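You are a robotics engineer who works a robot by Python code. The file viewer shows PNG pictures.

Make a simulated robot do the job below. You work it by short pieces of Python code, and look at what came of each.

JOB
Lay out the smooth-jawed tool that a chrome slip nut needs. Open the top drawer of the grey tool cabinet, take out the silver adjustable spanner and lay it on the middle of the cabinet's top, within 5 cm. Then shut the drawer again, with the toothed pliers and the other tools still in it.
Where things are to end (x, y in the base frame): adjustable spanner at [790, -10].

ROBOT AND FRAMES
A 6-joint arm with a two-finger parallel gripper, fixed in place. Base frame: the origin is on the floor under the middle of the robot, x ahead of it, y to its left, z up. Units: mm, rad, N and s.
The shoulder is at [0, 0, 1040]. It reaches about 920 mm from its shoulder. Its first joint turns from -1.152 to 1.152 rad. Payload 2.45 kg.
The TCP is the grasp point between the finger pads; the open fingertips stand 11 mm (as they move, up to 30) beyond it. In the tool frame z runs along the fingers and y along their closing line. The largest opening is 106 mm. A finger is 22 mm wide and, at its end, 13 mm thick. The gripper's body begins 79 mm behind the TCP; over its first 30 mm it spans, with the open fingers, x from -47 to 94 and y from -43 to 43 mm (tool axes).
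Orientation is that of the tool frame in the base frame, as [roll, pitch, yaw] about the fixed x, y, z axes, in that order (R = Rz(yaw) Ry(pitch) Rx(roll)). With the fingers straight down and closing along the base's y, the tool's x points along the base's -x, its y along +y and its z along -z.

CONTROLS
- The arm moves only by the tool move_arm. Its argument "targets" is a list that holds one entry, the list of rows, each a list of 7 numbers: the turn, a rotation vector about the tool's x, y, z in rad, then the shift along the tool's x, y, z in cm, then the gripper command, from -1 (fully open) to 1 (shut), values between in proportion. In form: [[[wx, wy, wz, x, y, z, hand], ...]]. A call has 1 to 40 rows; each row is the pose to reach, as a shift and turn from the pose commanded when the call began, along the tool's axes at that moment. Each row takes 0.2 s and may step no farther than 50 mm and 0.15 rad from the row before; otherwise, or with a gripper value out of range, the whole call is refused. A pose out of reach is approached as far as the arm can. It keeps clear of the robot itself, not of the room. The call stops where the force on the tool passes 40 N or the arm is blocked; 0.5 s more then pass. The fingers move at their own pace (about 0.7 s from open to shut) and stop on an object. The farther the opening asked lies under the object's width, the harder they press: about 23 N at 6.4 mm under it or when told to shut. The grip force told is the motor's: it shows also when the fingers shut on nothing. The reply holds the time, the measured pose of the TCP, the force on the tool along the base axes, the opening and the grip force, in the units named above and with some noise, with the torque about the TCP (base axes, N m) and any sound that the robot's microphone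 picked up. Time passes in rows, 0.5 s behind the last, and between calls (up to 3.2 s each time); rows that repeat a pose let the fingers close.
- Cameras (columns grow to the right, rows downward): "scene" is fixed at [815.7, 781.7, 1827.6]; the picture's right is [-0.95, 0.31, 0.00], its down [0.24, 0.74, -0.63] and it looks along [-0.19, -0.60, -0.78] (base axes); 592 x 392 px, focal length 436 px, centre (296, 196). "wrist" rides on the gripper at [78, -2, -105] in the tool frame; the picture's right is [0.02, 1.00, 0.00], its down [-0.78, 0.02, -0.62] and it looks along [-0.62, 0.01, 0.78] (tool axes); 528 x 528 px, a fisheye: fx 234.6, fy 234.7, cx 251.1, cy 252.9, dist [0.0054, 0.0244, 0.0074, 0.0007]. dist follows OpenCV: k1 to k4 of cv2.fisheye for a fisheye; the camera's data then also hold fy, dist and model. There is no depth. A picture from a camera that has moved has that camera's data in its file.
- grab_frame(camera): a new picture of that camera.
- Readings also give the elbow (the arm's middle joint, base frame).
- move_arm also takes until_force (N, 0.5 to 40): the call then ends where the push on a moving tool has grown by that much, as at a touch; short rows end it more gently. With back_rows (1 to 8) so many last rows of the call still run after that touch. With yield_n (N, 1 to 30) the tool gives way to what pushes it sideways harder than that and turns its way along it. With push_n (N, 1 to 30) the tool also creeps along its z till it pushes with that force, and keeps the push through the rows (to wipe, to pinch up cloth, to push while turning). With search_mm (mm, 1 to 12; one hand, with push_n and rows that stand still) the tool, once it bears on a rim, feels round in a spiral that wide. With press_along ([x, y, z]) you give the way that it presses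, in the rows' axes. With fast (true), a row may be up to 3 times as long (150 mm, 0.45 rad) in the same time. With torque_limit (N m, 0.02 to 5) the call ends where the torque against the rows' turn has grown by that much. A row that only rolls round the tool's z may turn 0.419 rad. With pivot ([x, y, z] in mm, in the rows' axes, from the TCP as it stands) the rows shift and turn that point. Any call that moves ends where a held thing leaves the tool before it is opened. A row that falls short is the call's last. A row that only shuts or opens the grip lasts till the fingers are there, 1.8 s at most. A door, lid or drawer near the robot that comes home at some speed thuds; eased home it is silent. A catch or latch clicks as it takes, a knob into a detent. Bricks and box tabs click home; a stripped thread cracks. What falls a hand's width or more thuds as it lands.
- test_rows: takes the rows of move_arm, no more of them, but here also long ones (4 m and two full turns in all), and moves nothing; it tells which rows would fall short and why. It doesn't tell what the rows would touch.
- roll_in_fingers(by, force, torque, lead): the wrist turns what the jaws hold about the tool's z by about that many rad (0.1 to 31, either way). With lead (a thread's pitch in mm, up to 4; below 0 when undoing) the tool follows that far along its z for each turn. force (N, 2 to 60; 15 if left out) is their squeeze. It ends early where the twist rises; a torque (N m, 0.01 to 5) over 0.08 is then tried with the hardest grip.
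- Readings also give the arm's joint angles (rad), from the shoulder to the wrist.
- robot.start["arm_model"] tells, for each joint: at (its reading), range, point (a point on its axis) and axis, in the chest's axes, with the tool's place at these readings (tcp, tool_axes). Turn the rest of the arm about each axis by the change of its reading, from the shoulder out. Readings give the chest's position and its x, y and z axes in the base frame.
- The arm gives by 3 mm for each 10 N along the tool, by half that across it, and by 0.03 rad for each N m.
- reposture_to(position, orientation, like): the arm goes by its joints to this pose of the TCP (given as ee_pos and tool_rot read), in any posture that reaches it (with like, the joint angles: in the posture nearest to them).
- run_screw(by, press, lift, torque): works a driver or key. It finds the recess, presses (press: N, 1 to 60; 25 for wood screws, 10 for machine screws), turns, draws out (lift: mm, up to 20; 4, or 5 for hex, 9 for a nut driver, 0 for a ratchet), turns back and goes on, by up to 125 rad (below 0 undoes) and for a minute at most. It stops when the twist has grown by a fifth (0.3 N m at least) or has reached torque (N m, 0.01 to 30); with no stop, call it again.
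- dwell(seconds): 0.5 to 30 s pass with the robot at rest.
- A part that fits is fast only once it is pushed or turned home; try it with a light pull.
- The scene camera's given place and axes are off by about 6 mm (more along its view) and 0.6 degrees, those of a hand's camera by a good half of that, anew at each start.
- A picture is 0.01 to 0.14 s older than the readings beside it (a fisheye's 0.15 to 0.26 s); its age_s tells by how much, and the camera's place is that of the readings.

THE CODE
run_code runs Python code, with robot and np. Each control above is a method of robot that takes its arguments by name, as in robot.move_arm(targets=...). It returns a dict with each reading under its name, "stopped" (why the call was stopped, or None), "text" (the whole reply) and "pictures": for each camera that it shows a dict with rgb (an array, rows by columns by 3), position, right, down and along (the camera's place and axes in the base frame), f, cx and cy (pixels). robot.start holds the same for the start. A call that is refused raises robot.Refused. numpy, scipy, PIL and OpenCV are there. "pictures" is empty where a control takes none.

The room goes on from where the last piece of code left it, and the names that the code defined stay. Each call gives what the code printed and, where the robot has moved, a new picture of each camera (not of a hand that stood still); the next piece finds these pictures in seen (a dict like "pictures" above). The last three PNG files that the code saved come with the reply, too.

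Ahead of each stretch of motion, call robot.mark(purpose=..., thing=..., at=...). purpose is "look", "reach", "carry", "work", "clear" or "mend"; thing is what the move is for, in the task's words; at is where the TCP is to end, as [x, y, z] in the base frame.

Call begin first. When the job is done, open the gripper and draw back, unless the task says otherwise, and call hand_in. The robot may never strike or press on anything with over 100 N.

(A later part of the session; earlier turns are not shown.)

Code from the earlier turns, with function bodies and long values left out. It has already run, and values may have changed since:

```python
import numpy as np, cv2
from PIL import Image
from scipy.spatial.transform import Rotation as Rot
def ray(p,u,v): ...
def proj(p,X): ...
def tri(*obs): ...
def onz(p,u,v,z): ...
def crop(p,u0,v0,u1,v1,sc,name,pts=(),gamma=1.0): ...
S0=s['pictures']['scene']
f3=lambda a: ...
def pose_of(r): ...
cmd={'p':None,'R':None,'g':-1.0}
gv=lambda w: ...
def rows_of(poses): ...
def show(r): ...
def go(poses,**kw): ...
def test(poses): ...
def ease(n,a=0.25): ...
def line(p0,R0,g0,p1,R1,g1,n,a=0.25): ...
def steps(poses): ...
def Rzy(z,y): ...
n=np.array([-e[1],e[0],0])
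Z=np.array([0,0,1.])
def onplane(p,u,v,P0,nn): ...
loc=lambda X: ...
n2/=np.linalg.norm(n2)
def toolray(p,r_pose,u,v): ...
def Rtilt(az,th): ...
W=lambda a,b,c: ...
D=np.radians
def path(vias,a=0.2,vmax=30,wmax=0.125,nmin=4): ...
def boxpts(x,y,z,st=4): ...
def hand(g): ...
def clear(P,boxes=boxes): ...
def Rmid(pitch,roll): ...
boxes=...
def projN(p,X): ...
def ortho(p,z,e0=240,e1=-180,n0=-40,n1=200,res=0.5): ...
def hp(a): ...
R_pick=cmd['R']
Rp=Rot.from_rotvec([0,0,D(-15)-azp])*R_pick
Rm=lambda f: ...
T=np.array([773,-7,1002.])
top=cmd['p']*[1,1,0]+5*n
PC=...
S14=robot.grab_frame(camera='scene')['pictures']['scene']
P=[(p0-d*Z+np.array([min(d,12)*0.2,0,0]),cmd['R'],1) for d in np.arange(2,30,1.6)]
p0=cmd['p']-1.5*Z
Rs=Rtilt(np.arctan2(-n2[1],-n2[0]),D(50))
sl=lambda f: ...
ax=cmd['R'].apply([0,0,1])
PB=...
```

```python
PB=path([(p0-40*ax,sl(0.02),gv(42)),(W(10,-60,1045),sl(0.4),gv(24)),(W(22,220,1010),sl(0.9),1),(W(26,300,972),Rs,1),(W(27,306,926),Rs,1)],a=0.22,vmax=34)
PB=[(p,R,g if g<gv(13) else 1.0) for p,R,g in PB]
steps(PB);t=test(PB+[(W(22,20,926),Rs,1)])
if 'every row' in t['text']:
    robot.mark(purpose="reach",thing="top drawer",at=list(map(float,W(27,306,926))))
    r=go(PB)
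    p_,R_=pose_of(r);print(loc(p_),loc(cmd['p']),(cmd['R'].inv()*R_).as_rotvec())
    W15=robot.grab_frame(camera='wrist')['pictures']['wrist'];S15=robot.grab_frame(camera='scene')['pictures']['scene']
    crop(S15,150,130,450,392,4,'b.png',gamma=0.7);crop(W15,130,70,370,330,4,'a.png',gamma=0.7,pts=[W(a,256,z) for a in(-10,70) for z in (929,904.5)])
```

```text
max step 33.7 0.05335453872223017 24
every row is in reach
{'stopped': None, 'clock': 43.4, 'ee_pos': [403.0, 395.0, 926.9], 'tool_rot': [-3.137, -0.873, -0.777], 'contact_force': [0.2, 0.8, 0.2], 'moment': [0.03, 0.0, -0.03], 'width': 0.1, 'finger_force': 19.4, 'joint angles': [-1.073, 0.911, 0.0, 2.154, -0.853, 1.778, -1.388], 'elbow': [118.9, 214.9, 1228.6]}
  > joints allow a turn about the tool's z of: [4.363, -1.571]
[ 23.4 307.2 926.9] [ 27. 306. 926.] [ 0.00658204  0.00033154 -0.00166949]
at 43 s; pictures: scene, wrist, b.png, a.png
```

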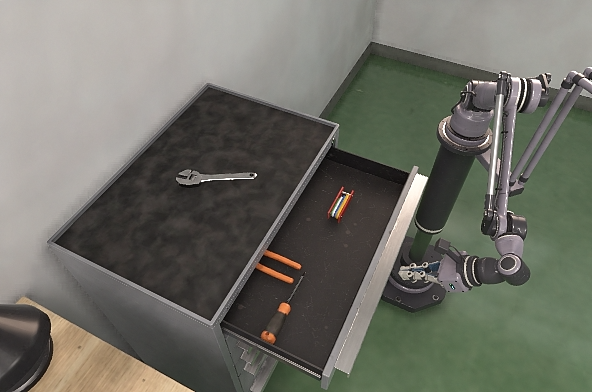

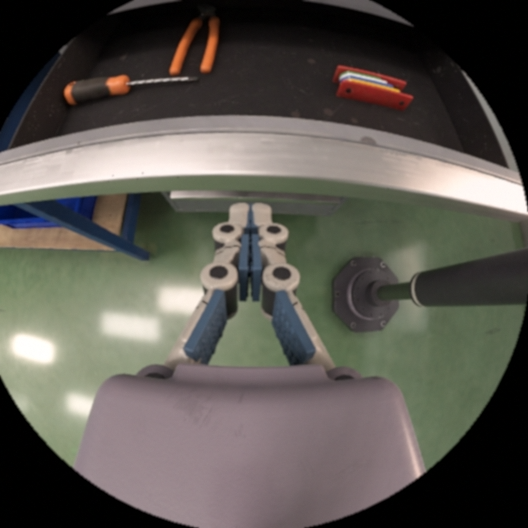

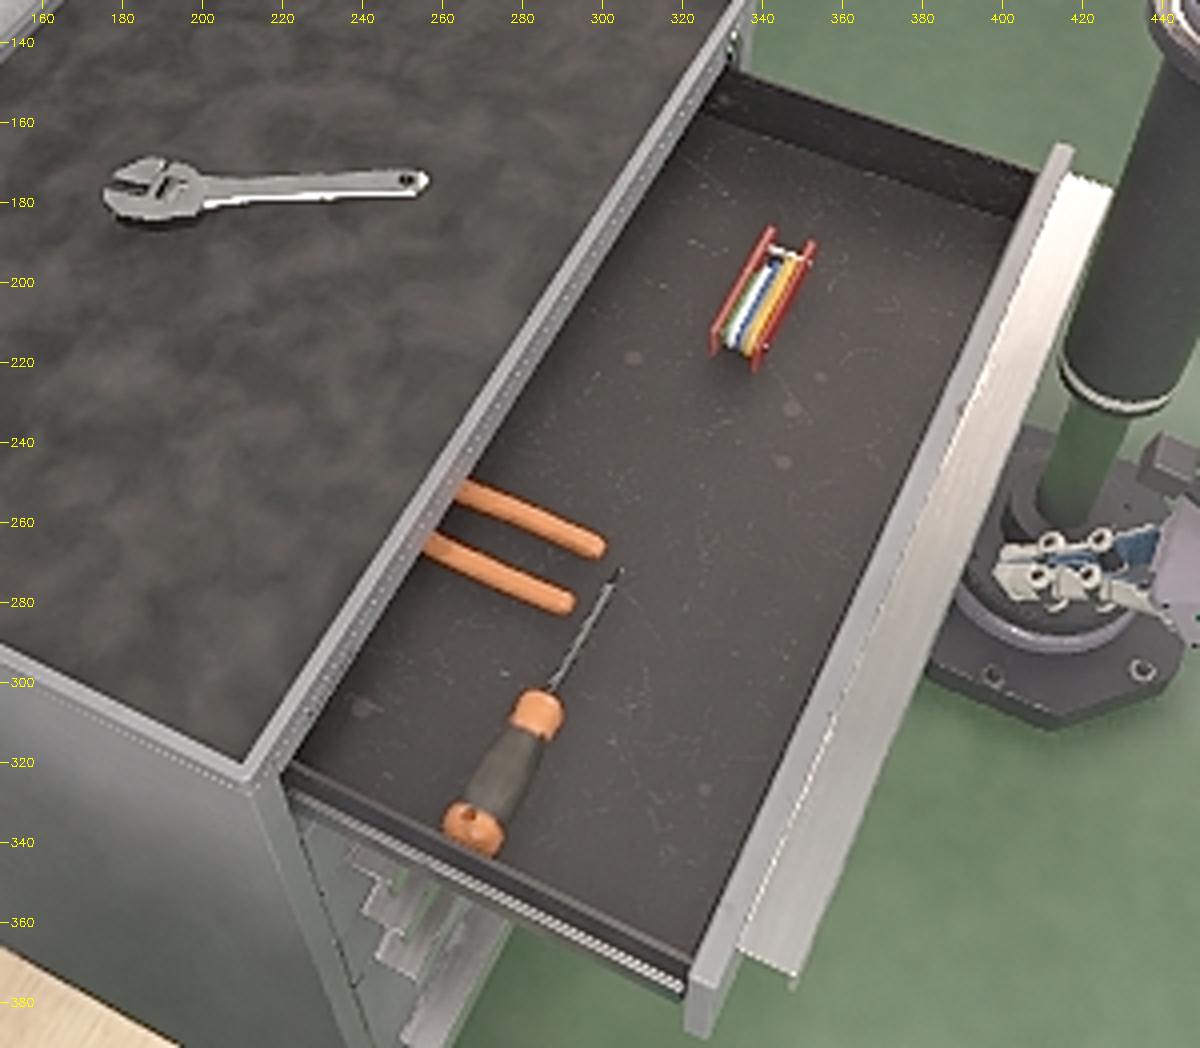

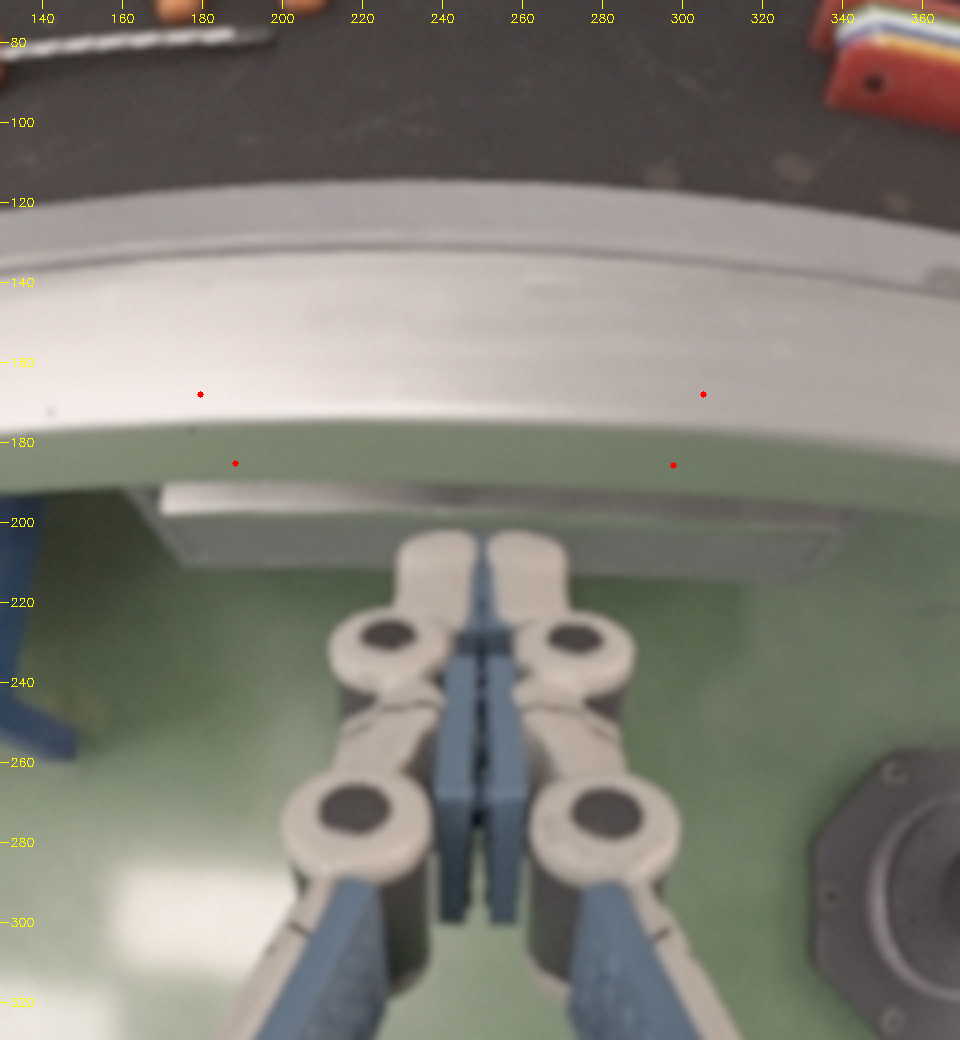

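```python
p0=cmd['p'].copy()
v=np.array([3,6,7,7,9,12,15,18,20,20,20,20,20,20,18,15,12,9,6,3.]);d=np.cumsum(v)*260/v.sum()
robot.mark(purpose="work",thing="top drawer",at=list(map(float,p0-273*n2)))
r=go([(p0-x*n2-min(x/20,1)*1.0*Z,Rs,1) for x in d])
print(loc(np.array(r['ee_pos'])))
if not r['stopped']:
    p1=cmd['p'].copy()
    r=go([(p1-x*n2,Rs,1) for x in np.arange(2,25,2)],until_force=18)
    print(loc(np.array(r['ee_pos'])))
W16=robot.grab_frame(camera='wrist')['pictures']['wrist'];S16=robot.grab_frame(camera='scene')['pictures']['scene']
def cmp(A,B,u0,v0,u1,v1,sc,name):
    a=np.hstack([A['rgb'][v0:v1,u0:u1],B['rgb'][v0:v1,u0:u1]]);Image.fromarray(cv2.resize(a,None,fx=sc,fy=sc,interpolation=cv2.INTER_CUBIC)).save(name)
cmp(S0,S16,200,280,280,380,9,'a.png')
```

```text
{'stopped': None, 'clock': 47.9, 'ee_pos': [591.1, 212.7, 923.9], 'tool_rot': [-3.136, -0.87, -0.779], 'contact_force': [0.3, 0.9, -0.4], 'moment': [-0.01, -0.01, 0.0], 'width': 0.1, 'finger_force': 19.3, 'joint angles': [-0.62, 0.878, 0.0, 2.199, -0.862, 1.433, -1.682], 'elbow': [196.3, 140.2, 1238.6]}
  > joints allow a turn about the tool's z of: [4.538, -1.222]
  > heard: click
[ 22.   45.2 923.9]
{'stopped': "stopped in row 10: the force on the tool changed by as much as was asked; the commanded pose now lies on the row's line, as far along as the tool got", 'clock': 50.5, 'ee_pos': [595.9, 207.6, 926.5], 'tool_rot': [-3.138, -0.863, -0.778], 'contact_force': [-0.9, 0.2, 0.6], 'moment': [-0.01, 0.02, -0.03], 'width': 0.1, 'finger_force': 18.7, 'joint angles': [-0.604, 0.878, 0.0, 2.187, -0.853, 1.424, -1.695], 'elbow': [199.1, 133.6, 1239.1]}
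  > joints allow a turn about the tool's z of: [4.712, -1.222]
  > stopped in row 10: the force on the tool changed by as much as was asked; the commanded pose now lies on the row's line, as far along as the tool got
[ 21.7  38.2 926.5]
at 50 s; pictures: scene, wrist, a.png
```

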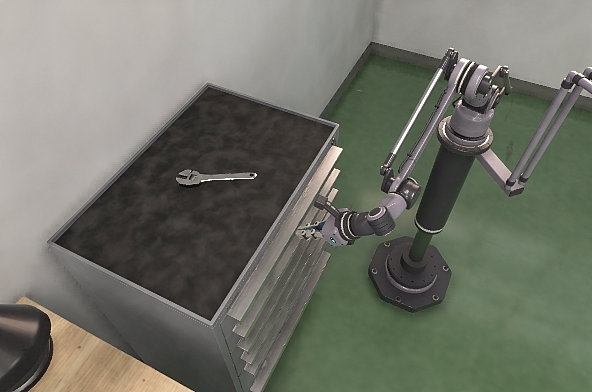

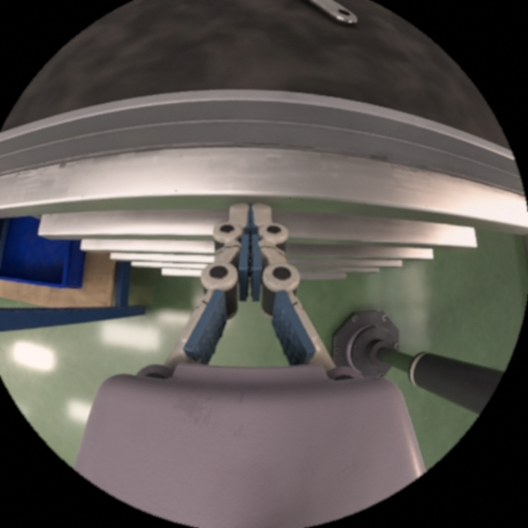

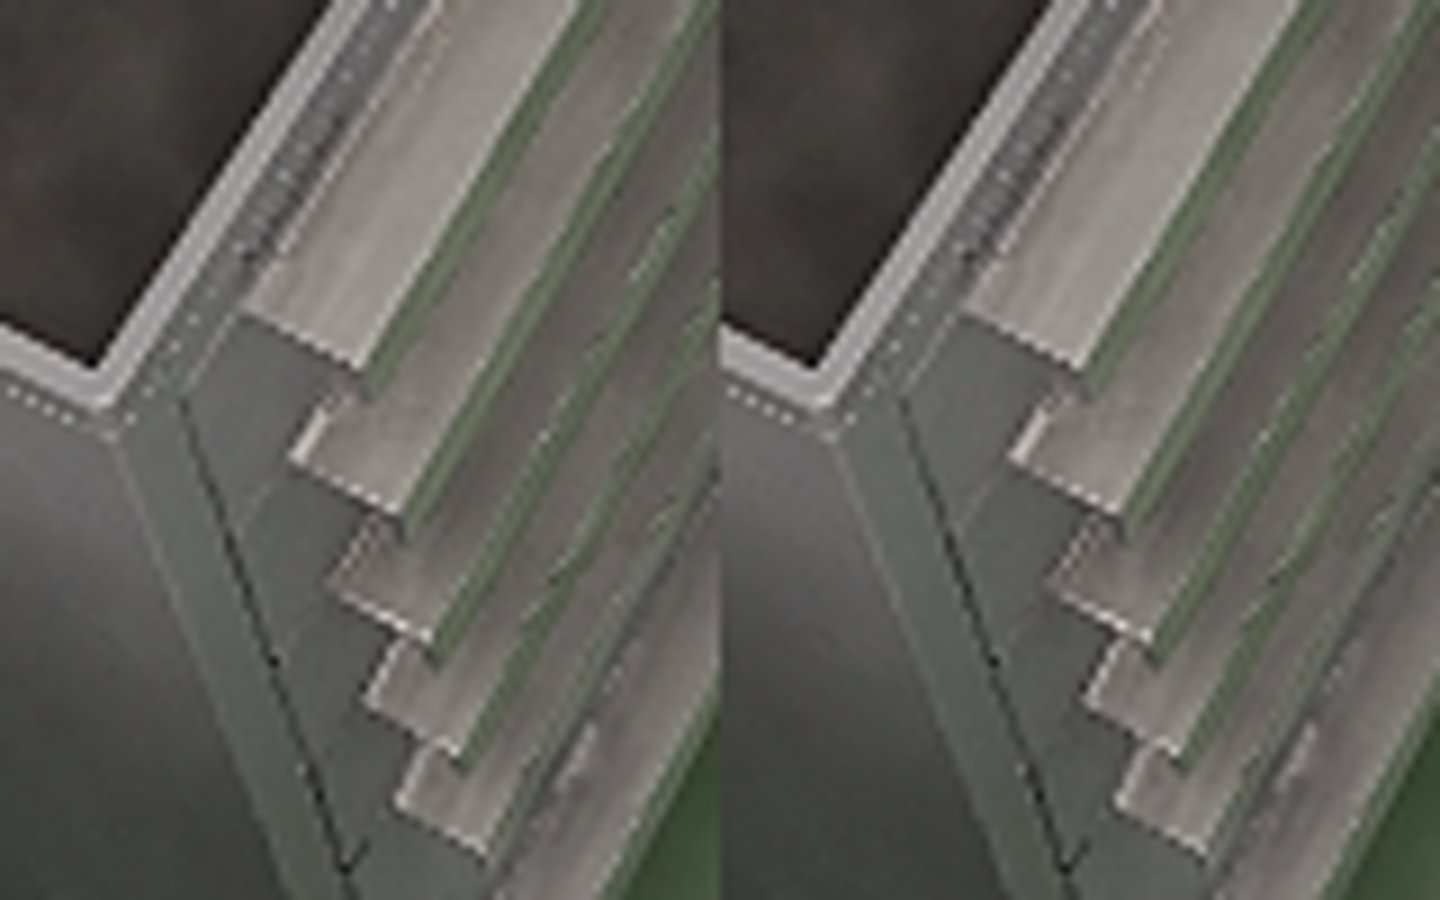

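```python
p0=cmd['p'].copy();T=p0+120*n2+80*Z
robot.mark(purpose="clear",thing="top drawer",at=list(map(float,T)))
P=line(p0,cmd['R'],1,T,cmd['R'],1,8,0.35);P=[(p,R,1.0 if i<2 else -1.0) for i,(p,R,g) in enumerate(P)]
r=go(P)
S17=robot.grab_frame(camera='scene')['pictures']['scene']
a,b=onz(S17,175.5,178,972),onz(S17,256.5,174.5,970);print(a,b,(a+b)/2,np.linalg.norm(((a+b)/2)[:2]-[790,-10]))
crop(S17,30,70,370,392,3,'a.png',gamma=0.8,pts=[np.array([790,-10,968.])])
cmp(S0,S17,300,115,360,195,10,'b.png')
```

```text
{'stopped': None, 'clock': 52.5, 'ee_pos': [509.6, 290.3, 1006.3], 'tool_rot': [-3.14, -0.876, -0.774], 'contact_force': [0.1, 0.7, -0.1], 'moment': [0.06, -0.02, 0.0], 'width': 105.9, 'finger_force': 0.0, 'joint angles': [-0.817, 0.714, 0.0, 2.021, -0.874, 1.585, -1.557], 'elbow': [138.6, 146.8, 1277.5]}
  > joints allow a turn about the tool's z of: [4.538, -1.396]
[883.8 -29.5 972. ] [679.5  21.8 970. ] [781.65  -3.85 971.  ] 10.370390542308442
at 52 s; pictures: scene, wrist, a.png, b.png
```

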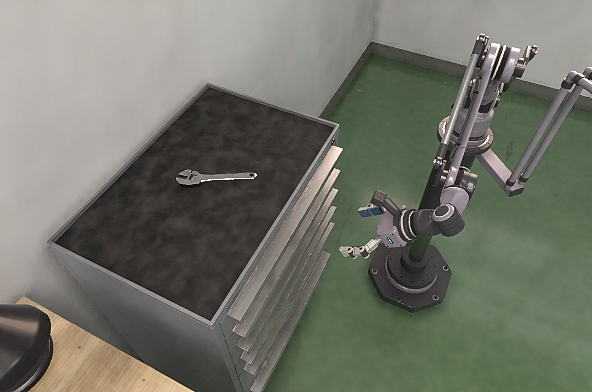

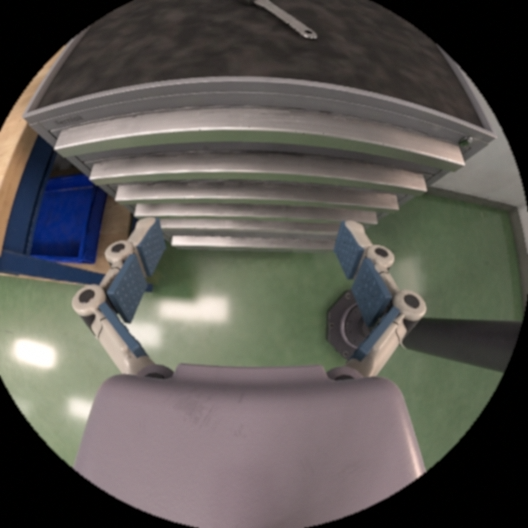

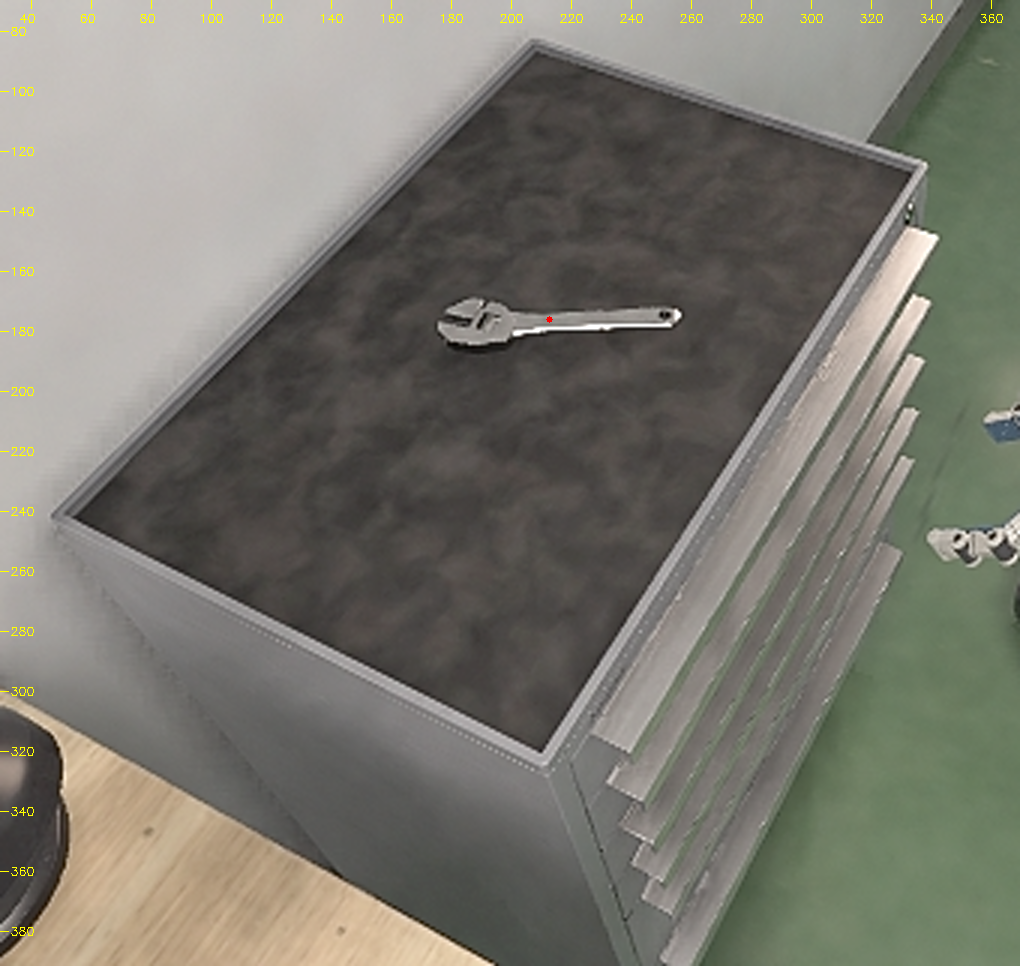

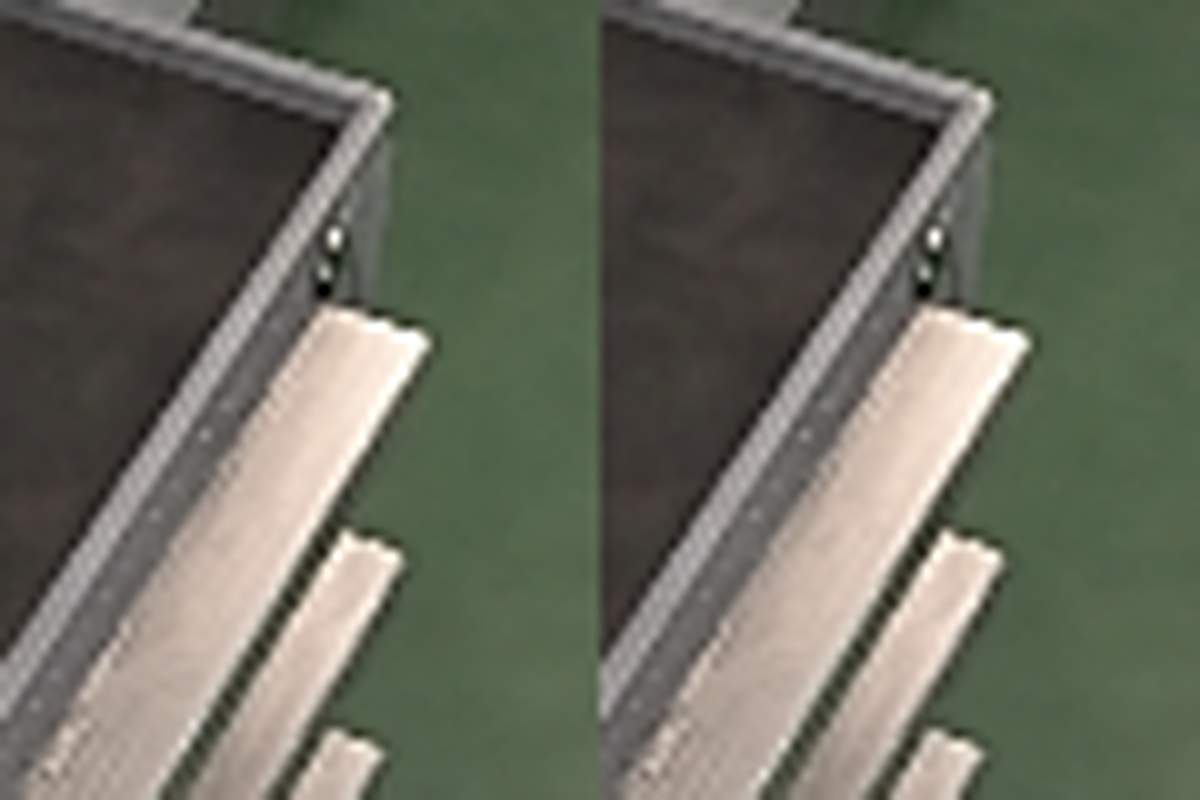

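Request:
hand_in()

```text
Handed in.
```

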